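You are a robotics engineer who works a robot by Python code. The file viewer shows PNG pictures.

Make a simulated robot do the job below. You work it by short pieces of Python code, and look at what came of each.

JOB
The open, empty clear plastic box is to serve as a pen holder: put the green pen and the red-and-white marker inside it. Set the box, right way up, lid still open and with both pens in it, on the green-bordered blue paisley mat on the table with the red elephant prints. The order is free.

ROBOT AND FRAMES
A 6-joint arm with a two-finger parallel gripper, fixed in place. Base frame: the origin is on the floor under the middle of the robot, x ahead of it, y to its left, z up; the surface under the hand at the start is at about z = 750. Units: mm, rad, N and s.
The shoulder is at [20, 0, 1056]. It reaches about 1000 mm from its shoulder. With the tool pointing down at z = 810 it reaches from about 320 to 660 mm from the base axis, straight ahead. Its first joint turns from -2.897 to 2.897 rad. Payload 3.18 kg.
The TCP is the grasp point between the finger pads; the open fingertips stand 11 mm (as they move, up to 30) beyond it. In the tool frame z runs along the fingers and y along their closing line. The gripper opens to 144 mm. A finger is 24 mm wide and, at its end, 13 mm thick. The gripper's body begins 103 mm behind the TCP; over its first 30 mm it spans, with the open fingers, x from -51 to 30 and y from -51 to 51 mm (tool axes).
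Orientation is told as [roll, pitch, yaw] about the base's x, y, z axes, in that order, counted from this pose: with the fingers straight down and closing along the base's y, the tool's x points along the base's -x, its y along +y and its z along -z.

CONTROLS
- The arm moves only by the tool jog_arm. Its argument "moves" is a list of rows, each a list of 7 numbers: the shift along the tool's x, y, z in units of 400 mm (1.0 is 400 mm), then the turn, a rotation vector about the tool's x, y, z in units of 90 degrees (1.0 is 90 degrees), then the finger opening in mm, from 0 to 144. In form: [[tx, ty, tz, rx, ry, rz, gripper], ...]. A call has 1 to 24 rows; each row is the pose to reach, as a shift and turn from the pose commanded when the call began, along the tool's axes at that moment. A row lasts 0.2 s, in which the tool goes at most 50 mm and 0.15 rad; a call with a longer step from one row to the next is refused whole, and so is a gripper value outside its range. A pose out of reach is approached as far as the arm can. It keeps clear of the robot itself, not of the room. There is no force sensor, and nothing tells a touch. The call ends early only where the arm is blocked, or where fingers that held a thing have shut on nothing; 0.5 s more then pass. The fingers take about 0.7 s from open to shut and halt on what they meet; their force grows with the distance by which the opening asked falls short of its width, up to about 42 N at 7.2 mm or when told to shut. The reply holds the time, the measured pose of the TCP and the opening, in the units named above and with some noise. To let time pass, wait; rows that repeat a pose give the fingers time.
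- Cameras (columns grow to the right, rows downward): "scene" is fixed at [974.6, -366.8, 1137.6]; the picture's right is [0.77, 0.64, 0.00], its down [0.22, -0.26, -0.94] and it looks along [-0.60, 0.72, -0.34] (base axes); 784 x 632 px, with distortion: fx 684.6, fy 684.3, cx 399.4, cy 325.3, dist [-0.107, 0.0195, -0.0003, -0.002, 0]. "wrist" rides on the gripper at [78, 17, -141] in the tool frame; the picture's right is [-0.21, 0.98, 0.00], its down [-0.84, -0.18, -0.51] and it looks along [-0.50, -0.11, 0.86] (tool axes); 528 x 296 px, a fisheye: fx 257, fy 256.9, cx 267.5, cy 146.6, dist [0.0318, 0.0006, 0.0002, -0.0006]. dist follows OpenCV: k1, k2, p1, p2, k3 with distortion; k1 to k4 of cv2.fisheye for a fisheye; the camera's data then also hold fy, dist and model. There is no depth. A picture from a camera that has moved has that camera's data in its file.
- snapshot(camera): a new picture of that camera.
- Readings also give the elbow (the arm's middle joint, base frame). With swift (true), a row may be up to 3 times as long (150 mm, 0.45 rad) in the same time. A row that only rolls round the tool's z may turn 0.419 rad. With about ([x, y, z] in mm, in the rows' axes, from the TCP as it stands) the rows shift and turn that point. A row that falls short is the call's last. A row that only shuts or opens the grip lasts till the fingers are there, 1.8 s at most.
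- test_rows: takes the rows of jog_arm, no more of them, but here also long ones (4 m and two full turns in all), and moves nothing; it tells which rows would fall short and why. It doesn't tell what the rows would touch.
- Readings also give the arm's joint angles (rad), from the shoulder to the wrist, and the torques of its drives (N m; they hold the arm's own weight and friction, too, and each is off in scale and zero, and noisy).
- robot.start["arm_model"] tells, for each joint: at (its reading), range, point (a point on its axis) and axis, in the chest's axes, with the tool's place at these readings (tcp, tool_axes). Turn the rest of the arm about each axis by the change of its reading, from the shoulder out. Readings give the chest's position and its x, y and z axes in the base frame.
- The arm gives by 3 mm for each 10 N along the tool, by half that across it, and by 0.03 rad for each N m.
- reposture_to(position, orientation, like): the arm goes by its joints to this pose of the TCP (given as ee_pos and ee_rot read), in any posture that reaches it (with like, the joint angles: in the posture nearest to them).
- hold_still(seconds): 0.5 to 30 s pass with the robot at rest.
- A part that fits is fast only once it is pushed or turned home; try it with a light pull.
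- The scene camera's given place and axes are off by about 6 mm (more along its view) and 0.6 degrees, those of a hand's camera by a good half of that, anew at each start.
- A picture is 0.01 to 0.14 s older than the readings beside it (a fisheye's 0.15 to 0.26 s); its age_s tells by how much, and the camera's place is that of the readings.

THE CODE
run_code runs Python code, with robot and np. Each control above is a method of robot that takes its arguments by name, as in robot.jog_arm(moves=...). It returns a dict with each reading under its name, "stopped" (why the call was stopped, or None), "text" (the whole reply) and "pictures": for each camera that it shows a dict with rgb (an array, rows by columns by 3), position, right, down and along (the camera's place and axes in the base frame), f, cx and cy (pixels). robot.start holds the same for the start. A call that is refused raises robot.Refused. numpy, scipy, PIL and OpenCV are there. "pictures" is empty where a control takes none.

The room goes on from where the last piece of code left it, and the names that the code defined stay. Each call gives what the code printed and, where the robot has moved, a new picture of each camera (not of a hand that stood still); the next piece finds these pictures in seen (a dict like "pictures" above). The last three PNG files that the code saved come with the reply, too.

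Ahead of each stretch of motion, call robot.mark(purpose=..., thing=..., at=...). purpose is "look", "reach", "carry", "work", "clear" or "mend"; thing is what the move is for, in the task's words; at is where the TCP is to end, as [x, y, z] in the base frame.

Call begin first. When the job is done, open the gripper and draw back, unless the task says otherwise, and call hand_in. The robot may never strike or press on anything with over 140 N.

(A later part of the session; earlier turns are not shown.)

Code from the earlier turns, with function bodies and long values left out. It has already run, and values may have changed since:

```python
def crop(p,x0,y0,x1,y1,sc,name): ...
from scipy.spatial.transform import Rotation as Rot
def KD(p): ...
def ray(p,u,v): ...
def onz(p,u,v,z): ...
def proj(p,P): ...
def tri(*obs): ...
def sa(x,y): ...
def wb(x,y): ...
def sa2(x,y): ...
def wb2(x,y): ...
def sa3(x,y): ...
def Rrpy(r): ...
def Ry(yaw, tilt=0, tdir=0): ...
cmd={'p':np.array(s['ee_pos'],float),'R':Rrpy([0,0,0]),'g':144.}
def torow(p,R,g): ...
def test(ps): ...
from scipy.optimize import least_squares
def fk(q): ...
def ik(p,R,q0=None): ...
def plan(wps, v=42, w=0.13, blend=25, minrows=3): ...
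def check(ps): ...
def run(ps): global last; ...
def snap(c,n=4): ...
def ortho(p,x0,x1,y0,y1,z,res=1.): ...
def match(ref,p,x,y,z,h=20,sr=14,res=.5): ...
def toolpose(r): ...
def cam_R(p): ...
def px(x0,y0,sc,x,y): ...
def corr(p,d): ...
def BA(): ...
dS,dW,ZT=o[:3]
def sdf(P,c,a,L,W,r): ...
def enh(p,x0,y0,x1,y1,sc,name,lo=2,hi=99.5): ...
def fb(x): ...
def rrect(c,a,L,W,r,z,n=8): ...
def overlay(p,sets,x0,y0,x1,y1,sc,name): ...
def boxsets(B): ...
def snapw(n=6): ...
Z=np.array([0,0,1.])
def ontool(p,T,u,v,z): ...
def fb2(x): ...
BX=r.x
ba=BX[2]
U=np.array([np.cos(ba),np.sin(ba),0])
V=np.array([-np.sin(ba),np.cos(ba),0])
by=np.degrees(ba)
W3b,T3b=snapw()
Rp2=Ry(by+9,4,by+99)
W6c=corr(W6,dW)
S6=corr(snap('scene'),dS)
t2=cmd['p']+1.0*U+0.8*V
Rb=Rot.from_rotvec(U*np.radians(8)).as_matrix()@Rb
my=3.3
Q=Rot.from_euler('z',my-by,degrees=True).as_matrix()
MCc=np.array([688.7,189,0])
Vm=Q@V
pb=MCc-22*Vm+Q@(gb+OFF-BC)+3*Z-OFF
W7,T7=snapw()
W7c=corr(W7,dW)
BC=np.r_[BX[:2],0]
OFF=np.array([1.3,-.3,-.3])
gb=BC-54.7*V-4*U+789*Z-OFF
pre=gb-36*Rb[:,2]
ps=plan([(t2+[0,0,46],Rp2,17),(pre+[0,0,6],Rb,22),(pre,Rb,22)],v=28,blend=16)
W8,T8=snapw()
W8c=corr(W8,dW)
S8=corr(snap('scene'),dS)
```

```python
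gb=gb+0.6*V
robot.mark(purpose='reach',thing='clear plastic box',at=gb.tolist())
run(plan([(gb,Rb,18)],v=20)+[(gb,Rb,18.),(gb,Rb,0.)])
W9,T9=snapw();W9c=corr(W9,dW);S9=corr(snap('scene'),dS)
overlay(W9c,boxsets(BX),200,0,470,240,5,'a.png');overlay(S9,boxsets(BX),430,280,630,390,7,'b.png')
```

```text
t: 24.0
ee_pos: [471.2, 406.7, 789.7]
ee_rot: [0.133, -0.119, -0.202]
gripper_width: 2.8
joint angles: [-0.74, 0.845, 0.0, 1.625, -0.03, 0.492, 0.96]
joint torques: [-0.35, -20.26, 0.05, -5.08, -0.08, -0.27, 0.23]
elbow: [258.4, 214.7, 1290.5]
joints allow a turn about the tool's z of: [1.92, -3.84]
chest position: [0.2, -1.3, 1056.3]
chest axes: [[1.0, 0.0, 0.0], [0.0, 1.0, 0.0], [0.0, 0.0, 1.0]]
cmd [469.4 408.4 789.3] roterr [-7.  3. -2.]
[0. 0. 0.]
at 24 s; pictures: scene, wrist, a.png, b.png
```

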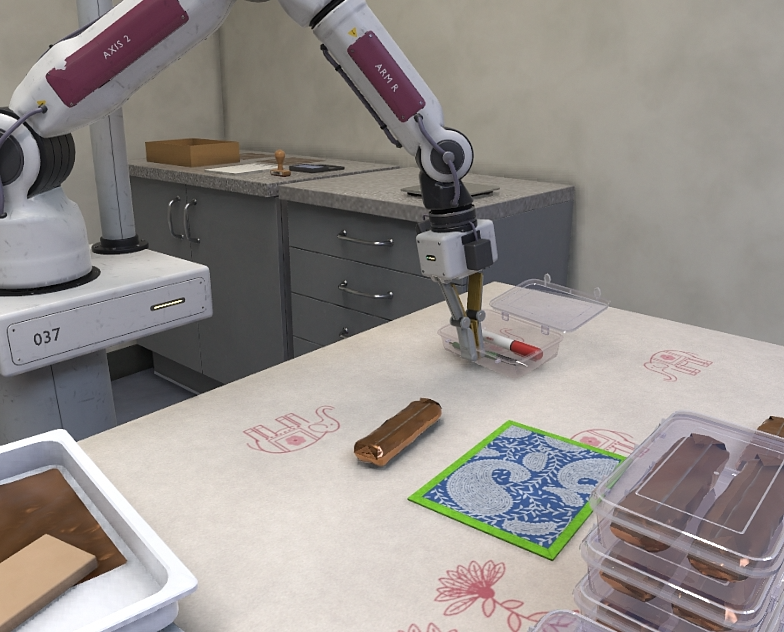

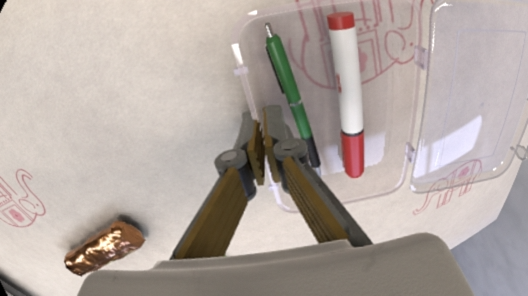

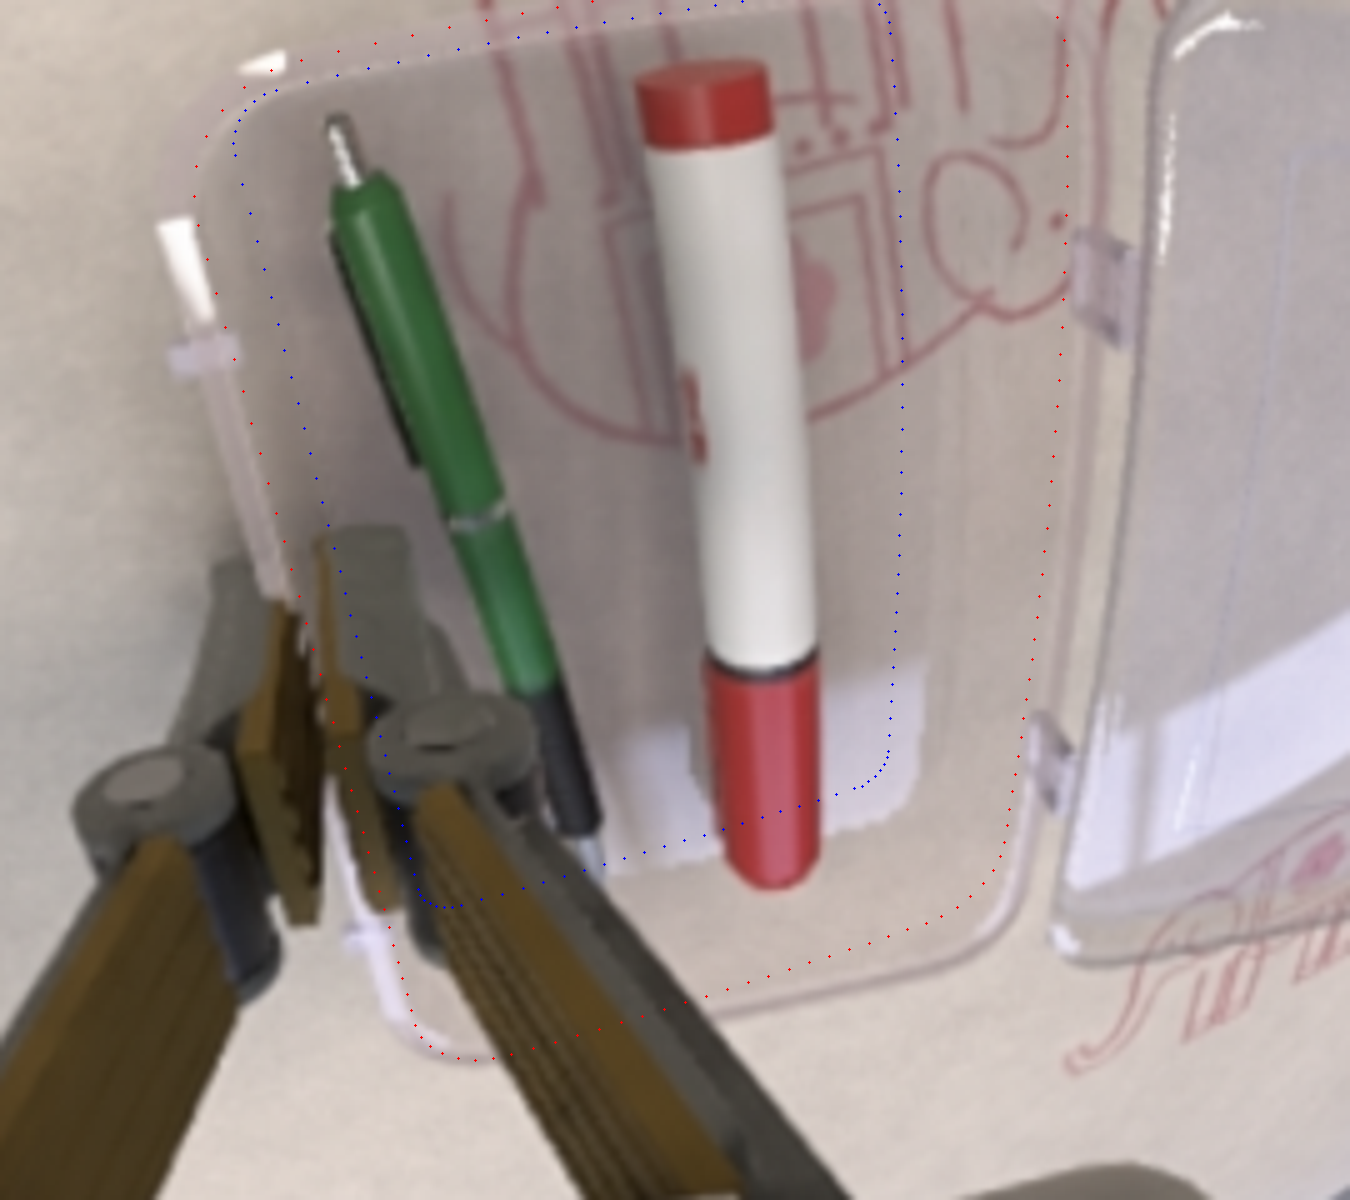

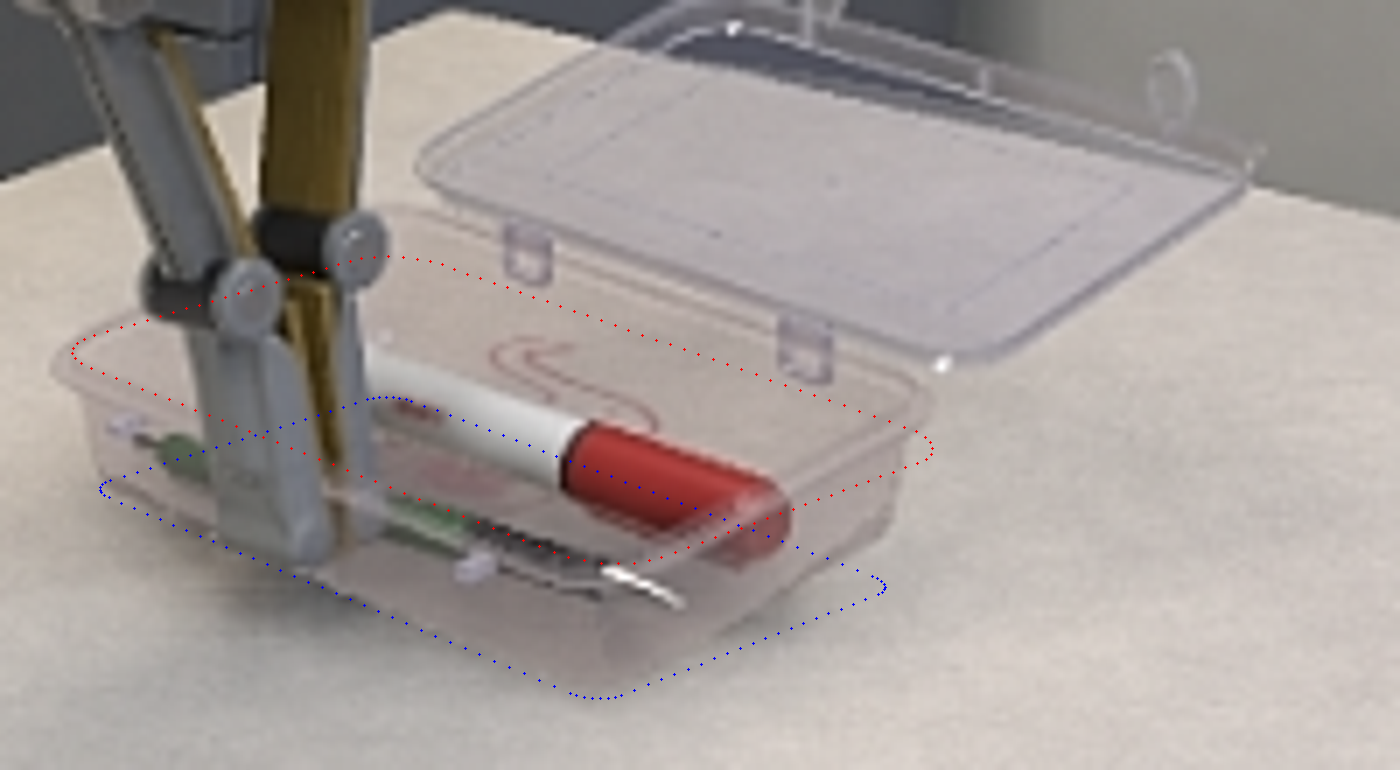

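```python
Rb0=Rot.from_euler('z',ba).as_matrix();C0=np.array([485.1,463.8,ZT])
def sb(*q): return px(430,280,7,*q)
FM={}
for k,s_,w_ in [('h1',(546,308),px(160,0,5,1000,308)),('h2',(823,403),px(160,0,5,960,735)),('l1',(841,95),(483,61)),('l2',(1189,202),(458,157)),('k1',(147,413),px(160,0,5,262,275))]:
    X,e=tri((S6,*sb(*s_)),(W6c,*w_));FM[k]=Rb0.T@(X-C0);print(k,FM[k],e)
    o_,d_=ray(S6,*sb(*s_));FM[k]=Rb0.T@(o_+d_*((X-o_)@d_)-C0)
o_,d_=ray(S6,*sb(496,552));FM['k2']=Rb0.T@(onz(S6,*sb(496,552),ZT+FM['k1'][2])-C0);print(FM['k2'])
def fitbox(p0,R0_,pts,edges):
    def f(x):
        R=Rot.from_rotvec(x[3:]/100).as_matrix()@R0_;p=p0+x[:3];r=[]
        for c,k,uv in pts: r+=list((proj(c,p+R@FM[k])[0]-uv)*1.5)
        for c,kind,uvs in edges:
            h={'rim':BX[6]-ZT,'lip':BX[6]-ZT-3,'bot':0}[kind];P=[]
            for uv in uvs:
                o,d=ray(c,*uv);o=R.T@(o-p);d=R.T@d;P.append(o+d*(h-o[2])/d[2])
            ins=BX[7] if kind=='bot' else 0
            r+=list(sdf(P,np.zeros(2),0,BX[3]-2*ins,BX[4]-2*ins,BX[9] if ins else BX[5])/(1 if c['model']=='fisheye' else 2))
        return np.array(r)
    r=least_squares(f,np.zeros(6),loss='soft_l1');x=r.x;R=Rot.from_rotvec(x[3:]/100).as_matrix()@R0_
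    print('box',p0+x[:3],Rot.from_matrix(R).as_euler('xyz',degrees=True),r.fun);return p0+x[:3],R
pB,RB=fitbox(C0,Rb0,[(S9,'h1',sb(528,254)),(S9,'h2',sb(805,348)),(S9,'l2',sb(1172,87)),(S9,'k1',sb(127,426)),(S9,'k2',sb(475,567))],
 [(W9c,'rim',[px(200,0,5,*q) for q in [(157,222),(200,400),(257,595),(285,50),(800,1003),(940,972),(1005,925),(1040,790),(1085,450),(1108,150),(470,1063),(385,1000)]])])
bt=(cmd['R'].T@(pB-cmd['p']),cmd['R'].T@RB)   # box in the commanded tool frame
def tool_for(p,R): Rt=R@bt[1].T; return np.array(p)-Rt@bt[0],Rt
Rz=lambda d:Rot.from_euler('z',d,degrees=True).as_matrix()
goal=MCc-20*Vm+(ZT+2.5)*Z
w1=tool_for(pB+[0,-3,58],Rz(by+1));w2=tool_for(goal+[-8,10,60],Rz(my));w3=tool_for(goal+[0,0,25],Rz(my))
ps=plan([(*w1,0),(*w2,0),(*w3,0)],v=28,w=.06,blend=40)
print(goal,w3[0],check(ps),test(ps))
```

```text
h1 [-39.5  58.8  27.5] [0.6, 0.6]
h2 [39.7 58.9 27.8] [0.3, 0.3]
l1 [-50.2 173.8  53.3] [0.3, 0.3]
l2 [ 49.6 175.1  51.9] [0.1, 0.1]
k1 [-49.9 -56.5  25.9] [0.4, 0.4]
[ 49.6 -56.1  25.9]
box [484.3 460.3 755.6] [  7.9   0.4 -10.5] [-0.3  0.   0.   0.3 -0.1 -0.1 -0.6 -0.2 -0.4  0.2 -0.   0.8  0.8  1.6
  0.1  0.2 -0.3  0.1 -0.4  0.3 -0.2 -0.4]
[689.9 169.  751.6] [687.2 120.2 817.3] (18, [0.54, 0.64, 0.75, 0.78, 0.77, 0.76, 0.76, 0.76, 0.76, 0.76, 0.77, 0.78, 0.8, 0.82, 0.84, 0.85, 0.84, 0.83], [-0.19, 0.98, 0.0, 1.21, -0.02, 0.83, 0.14]) every row is in reach
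at 24 s; pictures: scene, wrist
```

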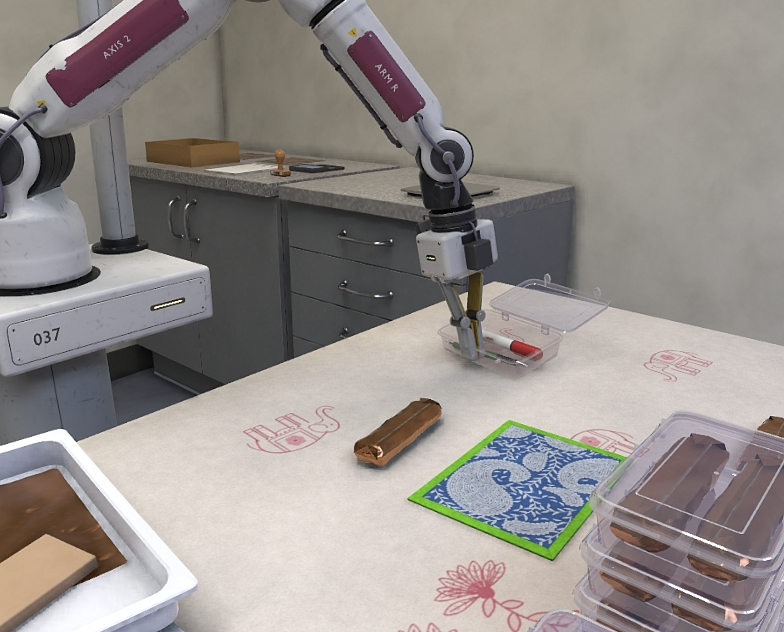

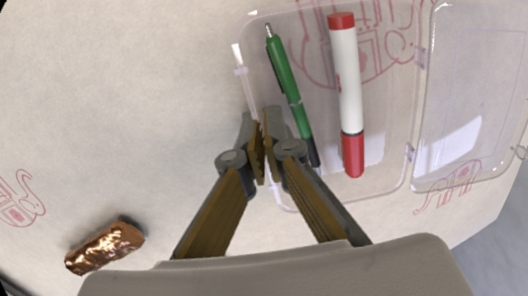

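```python
robot.mark(purpose='carry',thing='clear plastic box with both pens',at=tool_for(goal,Rz(my))[0].tolist())
run(ps)
W10,T10=snapw();W10c=corr(W10,dW);S10=corr(snap('scene'),dS)
def boxsets2(p,R):
    return [rrect(np.zeros(2),0,BX[3],BX[4],BX[5],BX[6]-ZT)@R.T+p,rrect(np.zeros(2),0,BX[3]-2*BX[7],BX[4]-2*BX[7],BX[9],0)@R.T+p]
pB2,RB2=cmd['p']+cmd['R']@bt[0],cmd['R']@bt[1]
mat=rrect(MCc[:2],np.radians(my),156,209.5,.1,ZT+2.5)
overlay(W10c,boxsets2(pB2,RB2)+[mat],150,0,470,240,4.5,'a.png');overlay(S10,boxsets2(pB2,RB2)+[mat],400,340,700,570,5,'b.png')
```

```text
t: 28.2
ee_pos: [689.0, 118.7, 819.2]
ee_rot: [0.004, -0.133, 0.053]
gripper_width: 2.8
joint angles: [-0.182, 0.977, 0.0, 1.208, -0.017, 0.822, 0.14]
joint torques: [-0.15, -22.55, 0.05, -5.57, -0.05, -0.29, 0.21]
elbow: [361.9, 62.4, 1242.8]
joints allow a turn about the tool's z of: [2.793, -3.142]
chest position: [0.2, -1.3, 1056.3]
chest axes: [[1.0, 0.0, 0.0], [0.0, 1.0, 0.0], [0.0, 0.0, 1.0]]
cmd [687.2 120.2 817.3] roterr [ 3. -4. -4.]
[0. 0. 0.]
at 28 s; pictures: scene, wrist, a.png, b.png
```

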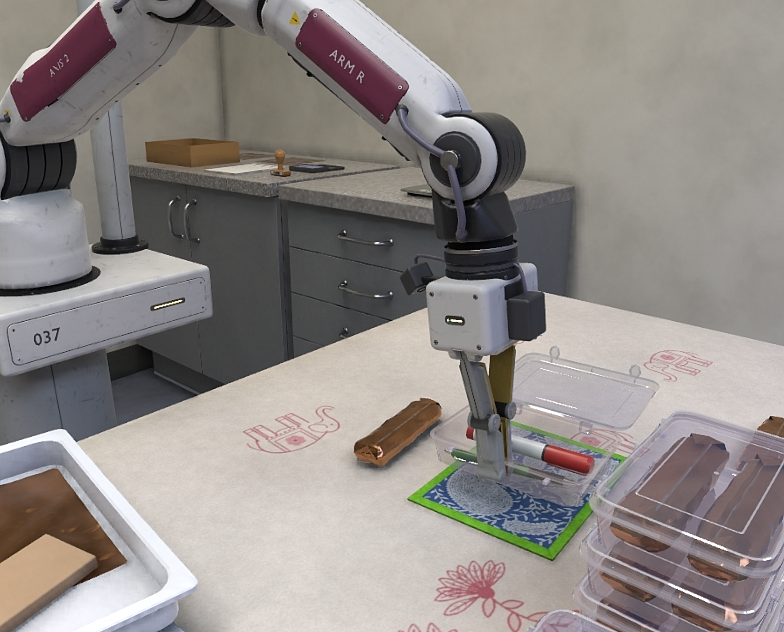

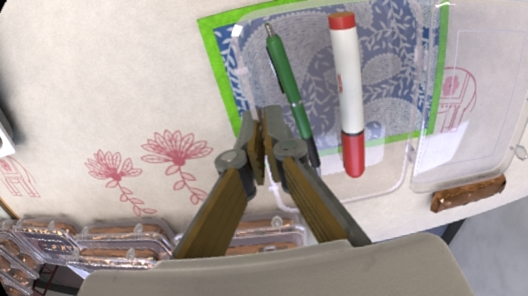

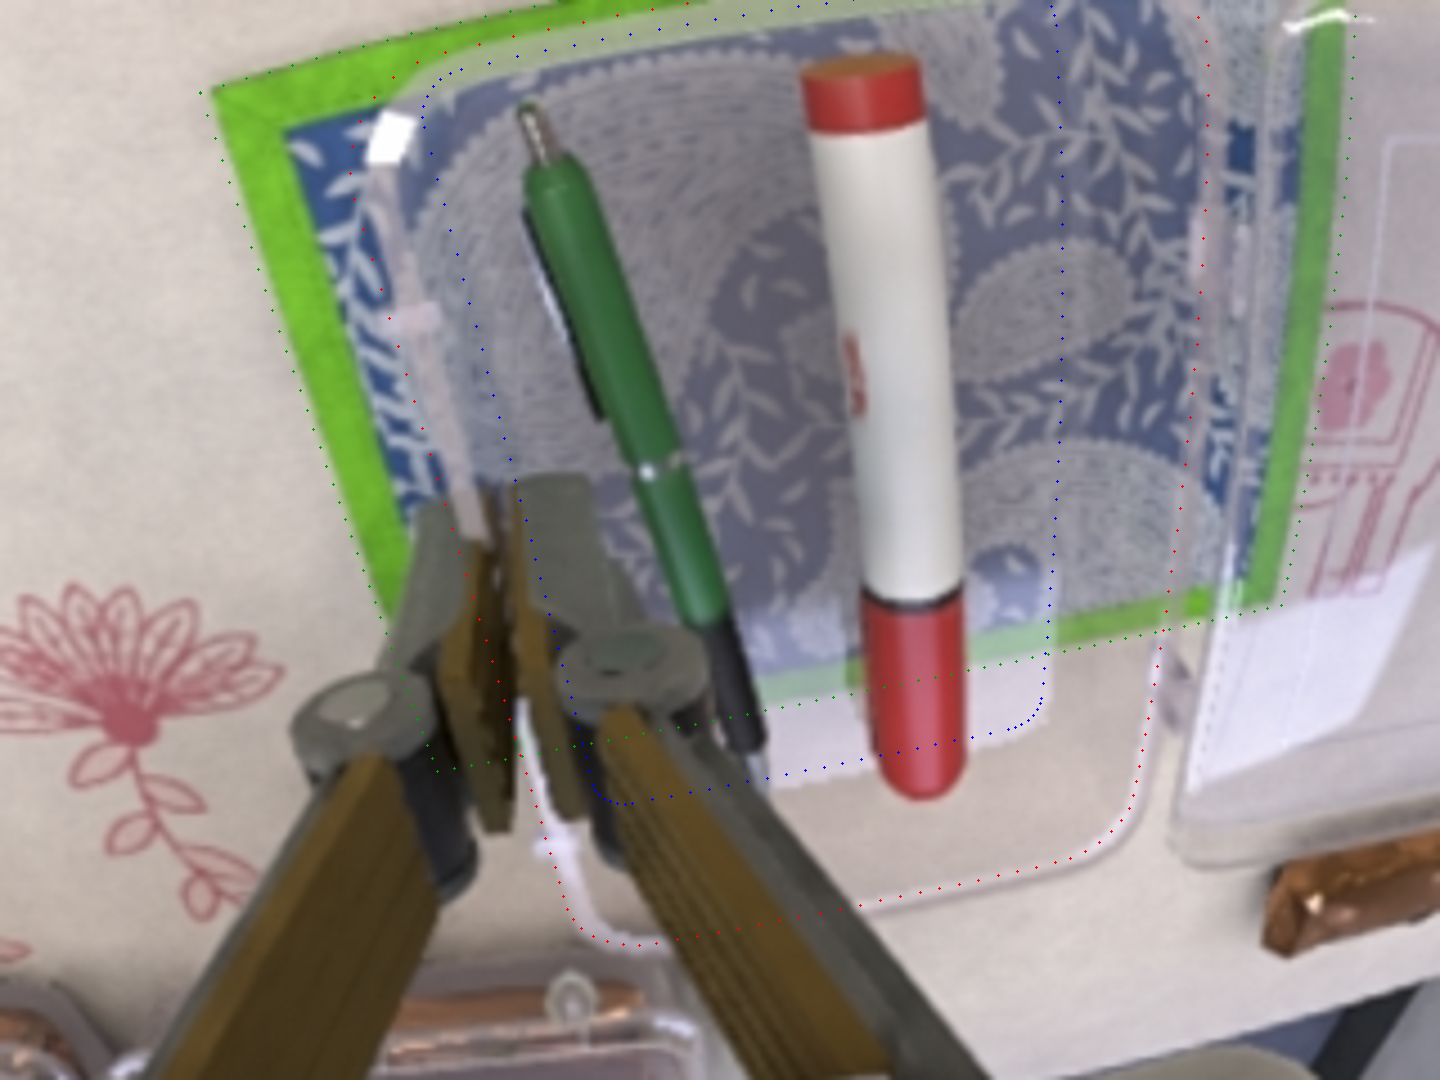

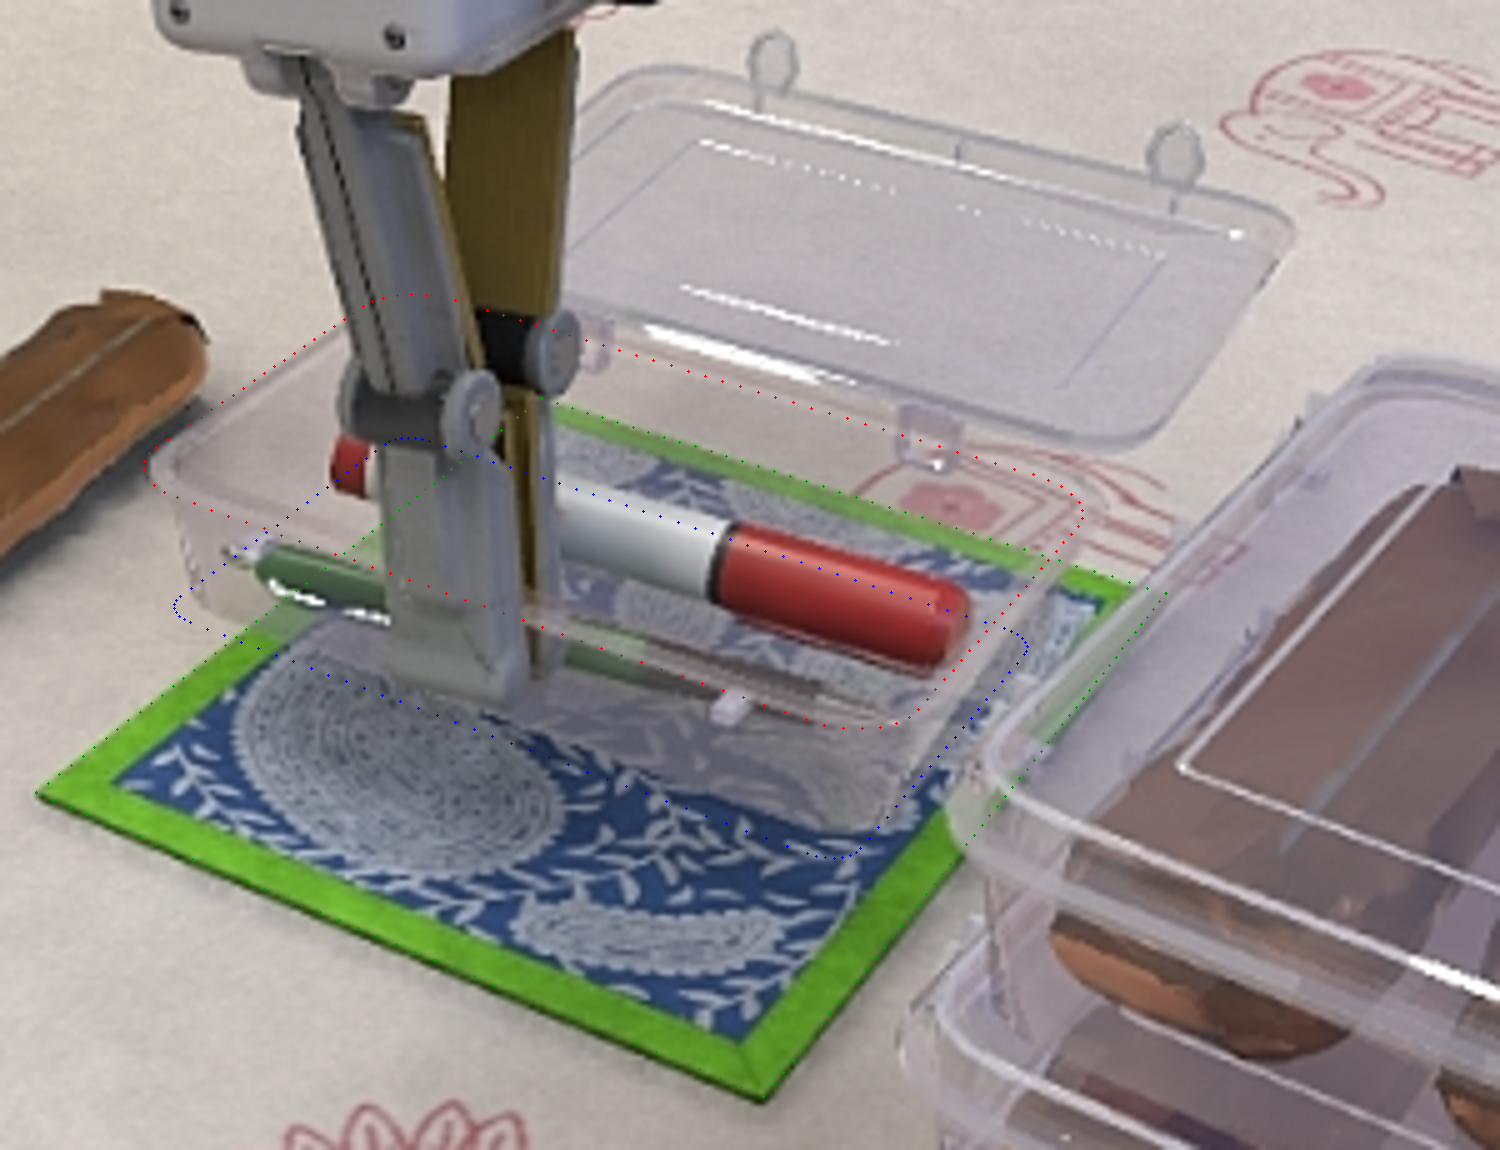

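```python
def sc_(*q): return px(400,340,5,*q)
pB3,RB3=fitbox(pB2,RB2,[(S10,'h2',sc_(929,436)),(S10,'l1',sc_(773,62)),(S10,'l2',sc_(1175,155)),(S10,'k1',sc_(247,556)),(S10,'k2',sc_(730,708))],
 [(W10c,'rim',[px(150,0,4.5,*q) for q in [(365,160),(400,360),(462,540),(900,912),(1060,873),(1130,825),(1155,700),(640,953),(565,900)]])])
print(pB2)
```

```text
box [692.1 170.2 777.4] [ 0.5 -1.   3. ] [-1.3  1.6 -0.5 -0.5 -0.1  0.8  1.1 -0.3 -2.1  2.4 -0.1  1.3 -0.   0.2
 -1.5 -0.7 -0.9 -1.   0.1]
[689.9 169.  776.6]
at 28 s; pictures: none, as the robot has not moved
```

```python
w4=tool_for(goal+[-1.8,0,-1.2],Rot.from_euler('xyz',[-.3,.5,my+.2],degrees=True).as_matrix())
robot.mark(purpose='carry',thing='clear plastic box with both pens',at=w4[0].tolist())
run(plan([(*w4,0)],v=11)+[(*w4,0.)])
robot.mark(purpose='clear',thing='clear plastic box',at=(w4[0]+[-60,-20,130]).tolist())
run([(*w4,17.)])
S11=corr(snap('scene'),dS);overlay(S11,boxsets2(goal,Rz(my))+[mat],400,350,700,570,5,'b.png')
```

```text
t: 29.5
ee_pos: [687.4, 121.1, 792.2]
ee_rot: [-0.002, -0.122, 0.058]
gripper_width: 2.8
joint angles: [-0.185, 1.019, 0.0, 1.204, -0.023, 0.796, 0.14]
joint torques: [-0.18, -22.45, 0.0, -5.78, 0.0, -0.14, 0.12]
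elbow: [366.8, 65.6, 1228.2]
joints allow a turn about the tool's z of: [2.793, -3.142]
chest position: [0.2, -1.3, 1056.3]
chest axes: [[1.0, 0.0, 0.0], [0.0, 1.0, 0.0], [0.0, 0.0, 1.0]]
cmd [686.  120.4 791.4] roterr [ 2. -2. -3.]
t: 30.3
ee_pos: [687.8, 121.0, 792.4]
ee_rot: [-0.002, -0.122, 0.058]
gripper_width: 17.1
joint angles: [-0.185, 1.019, 0.0, 1.203, -0.024, 0.798, 0.14]
joint torques: [-0.03, -23.03, -0.07, -5.29, 0.03, -0.23, 0.06]
elbow: [366.8, 65.6, 1228.2]
joints allow a turn about the tool's z of: [2.793, -3.142]
chest position: [0.2, -1.3, 1056.3]
chest axes: [[1.0, 0.0, 0.0], [0.0, 1.0, 0.0], [0.0, 0.0, 1.0]]
cmd [686.  120.4 791.4] roterr [ 2. -2. -3.]
at 30 s; pictures: scene, wrist, b.png
```

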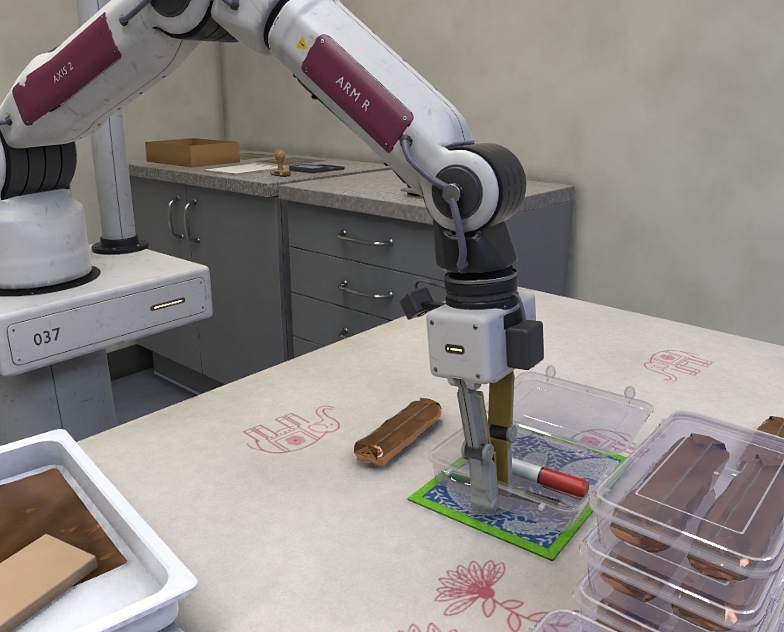

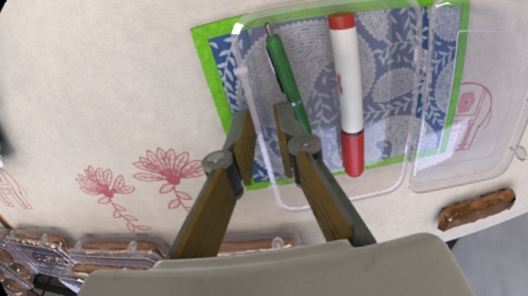

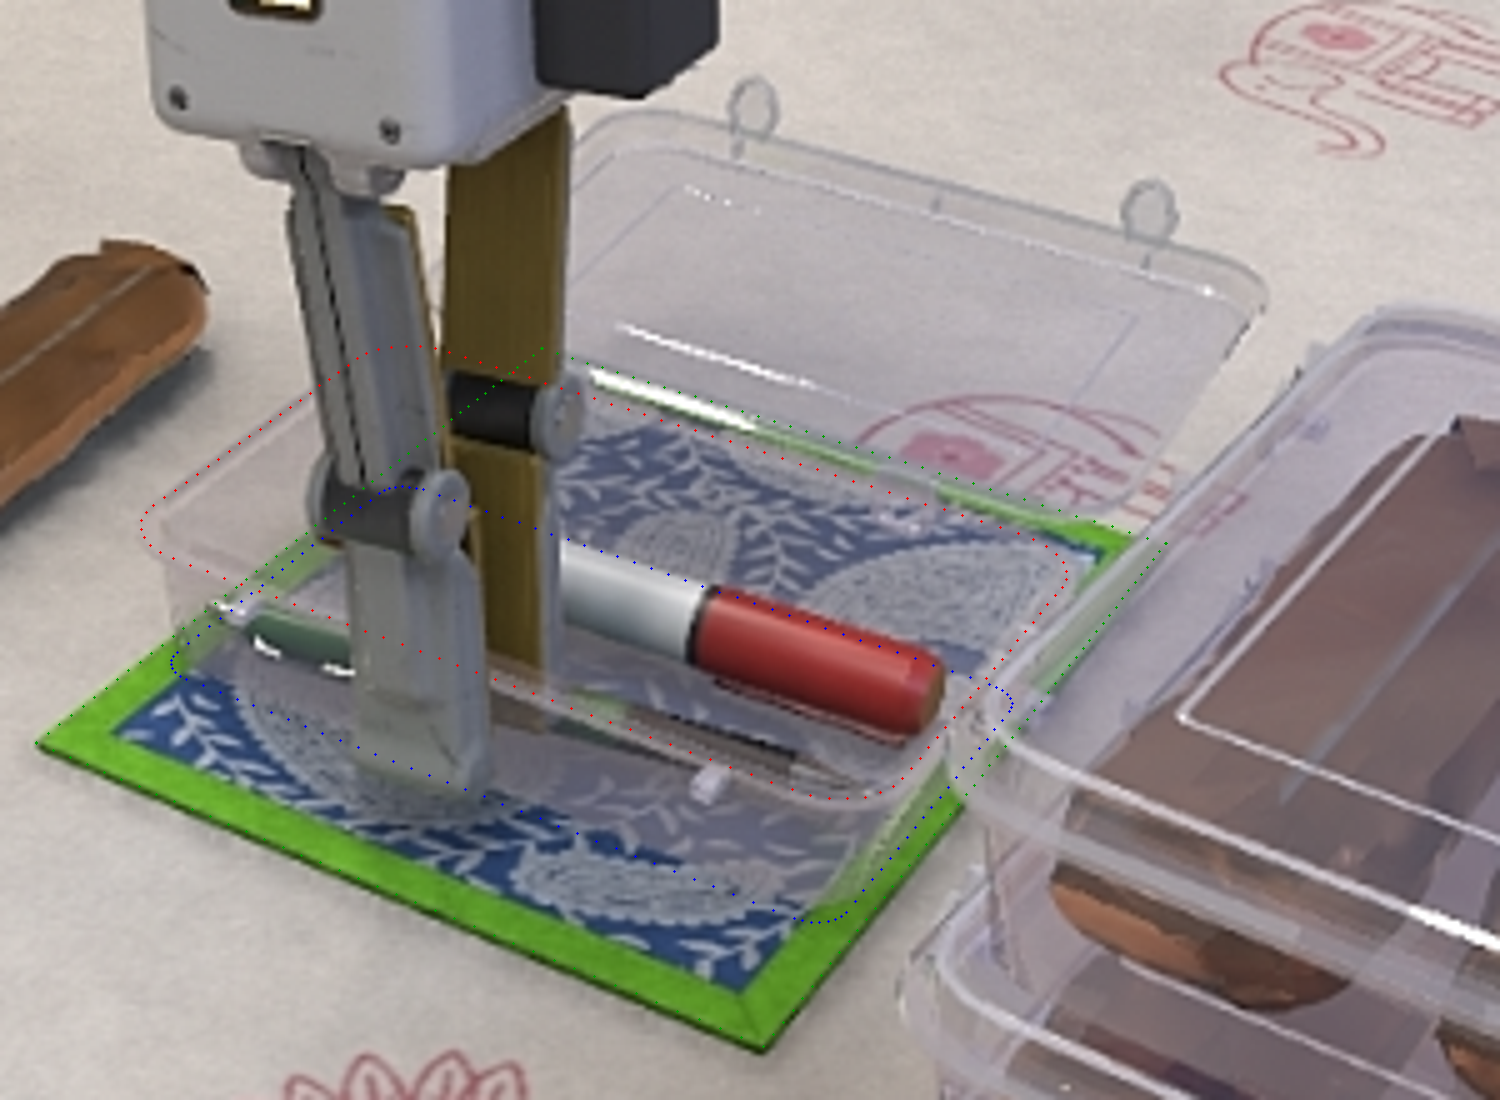

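```python
up=cmd['p']-70*cmd['R'][:,2];end=np.array([610,125,930.])
ps=plan([(up,cmd['R'],17),(end,cmd['R'],110)],v=32,blend=24)
print(check(ps),test(ps),[(round(q[0][2]),round(q[2])) for q in ps])
robot.mark(purpose='clear',thing='clear plastic box',at=end.tolist())
run(ps)
W12,T12=snapw();S12=snap('scene');crop(S12,390,350,700,570,4.5,'a.png');crop(W12,190,40,450,220,5,'b.png')
```

```text
(7, [0.81, 0.84, 0.88, 0.88, 0.87, 0.87, 0.88], [-0.22, 0.65, -0.0, 1.5, -0.03, 0.88, 0.18]) every row is in reach [(804, 17), (828, 17), (858, 21), (881, 45), (904, 74), (921, 98), (930, 110)]
t: 32.3
ee_pos: [611.3, 124.7, 928.6]
ee_rot: [-0.004, -0.12, 0.061]
gripper_width: 109.7
joint angles: [-0.218, 0.654, 0.0, 1.494, -0.028, 0.876, 0.175]
joint torques: [-0.3, -18.69, -0.02, -5.81, 0.0, -0.13, 0.12]
elbow: [282.0, 56.2, 1343.3]
joints allow a turn about the tool's z of: [2.793, -3.142]
chest position: [0.2, -1.3, 1056.3]
chest axes: [[1.0, 0.0, 0.0], [0.0, 1.0, 0.0], [0.0, 0.0, 1.0]]
cmd [610. 125. 930.] roterr [-0. -0. -1.]
[0. 0. 0.]
at 32 s; pictures: scene, wrist, a.png, b.png
```

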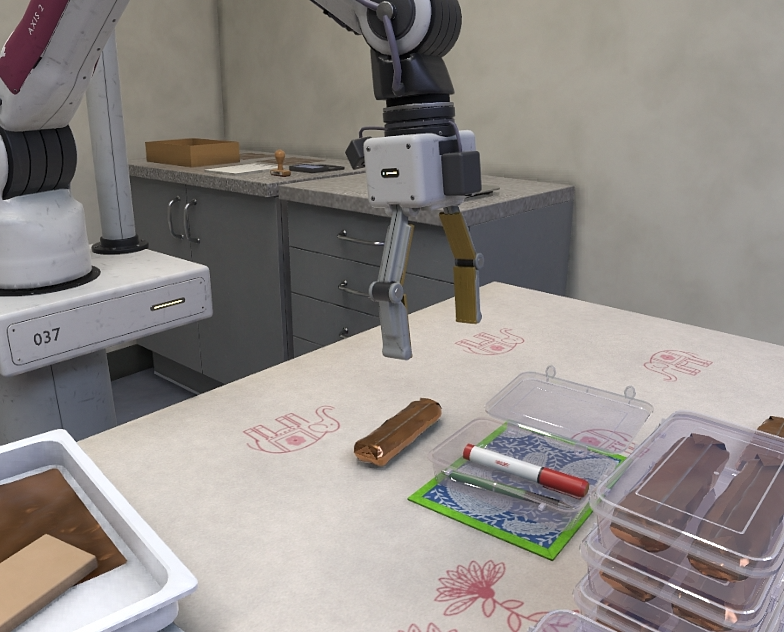

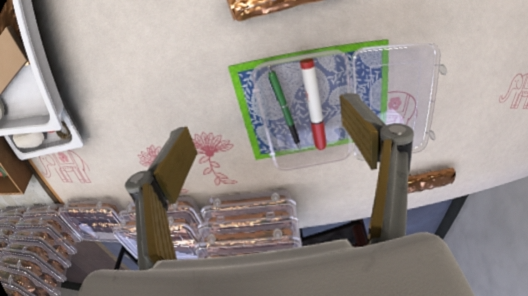

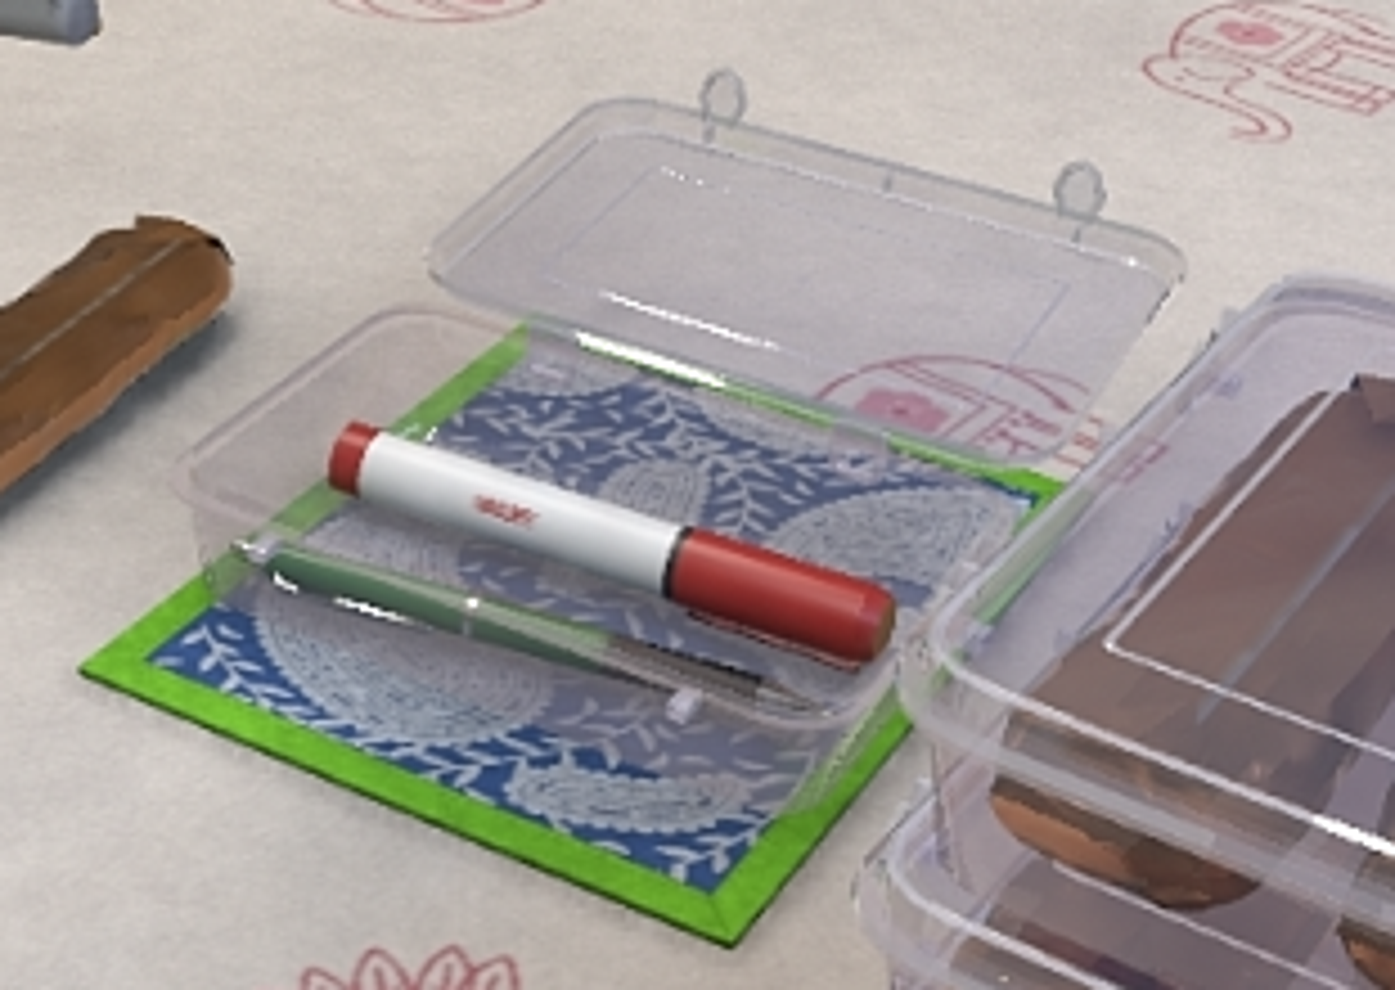

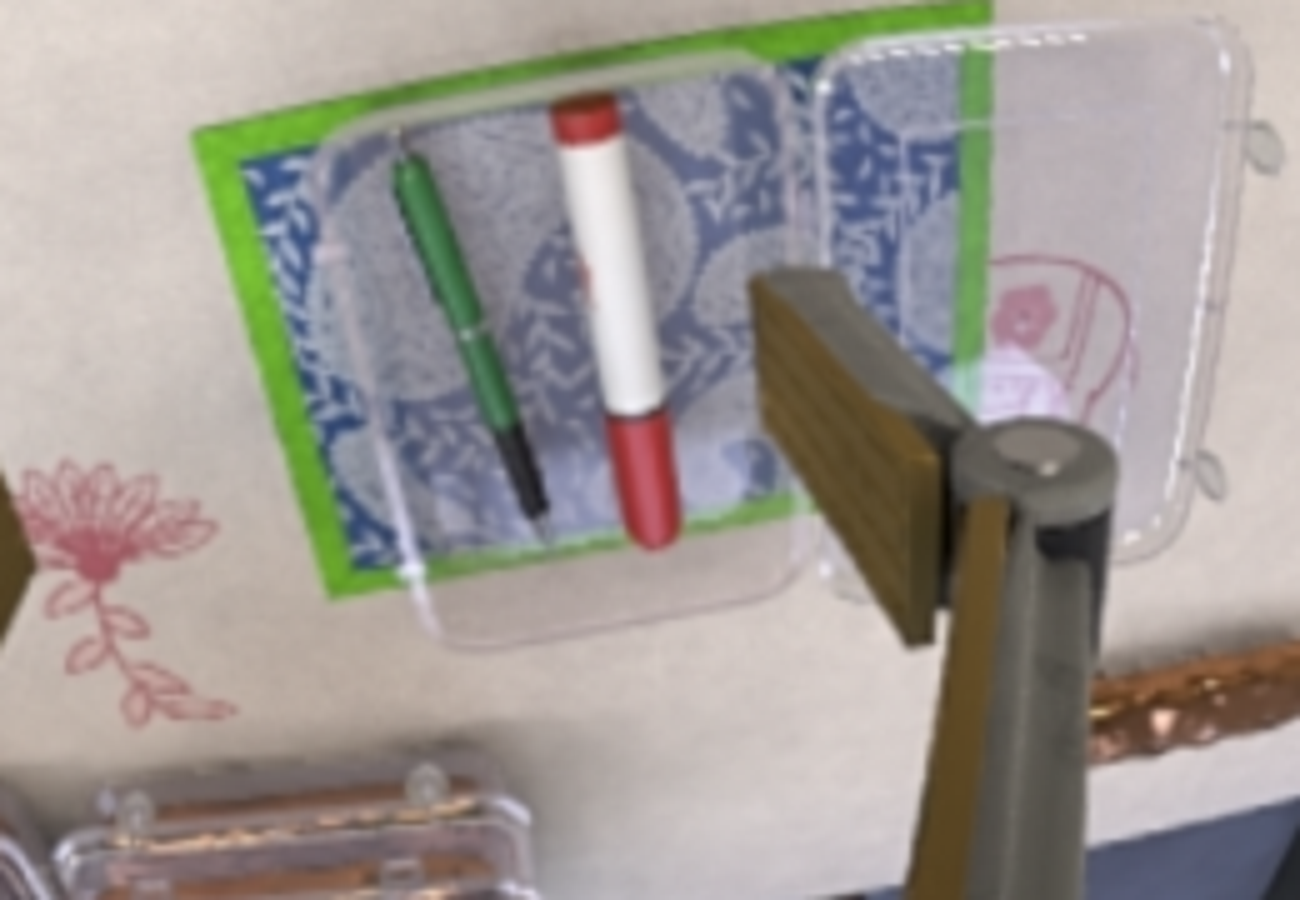

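Request:
hand_in()

```text
Handed in.
```

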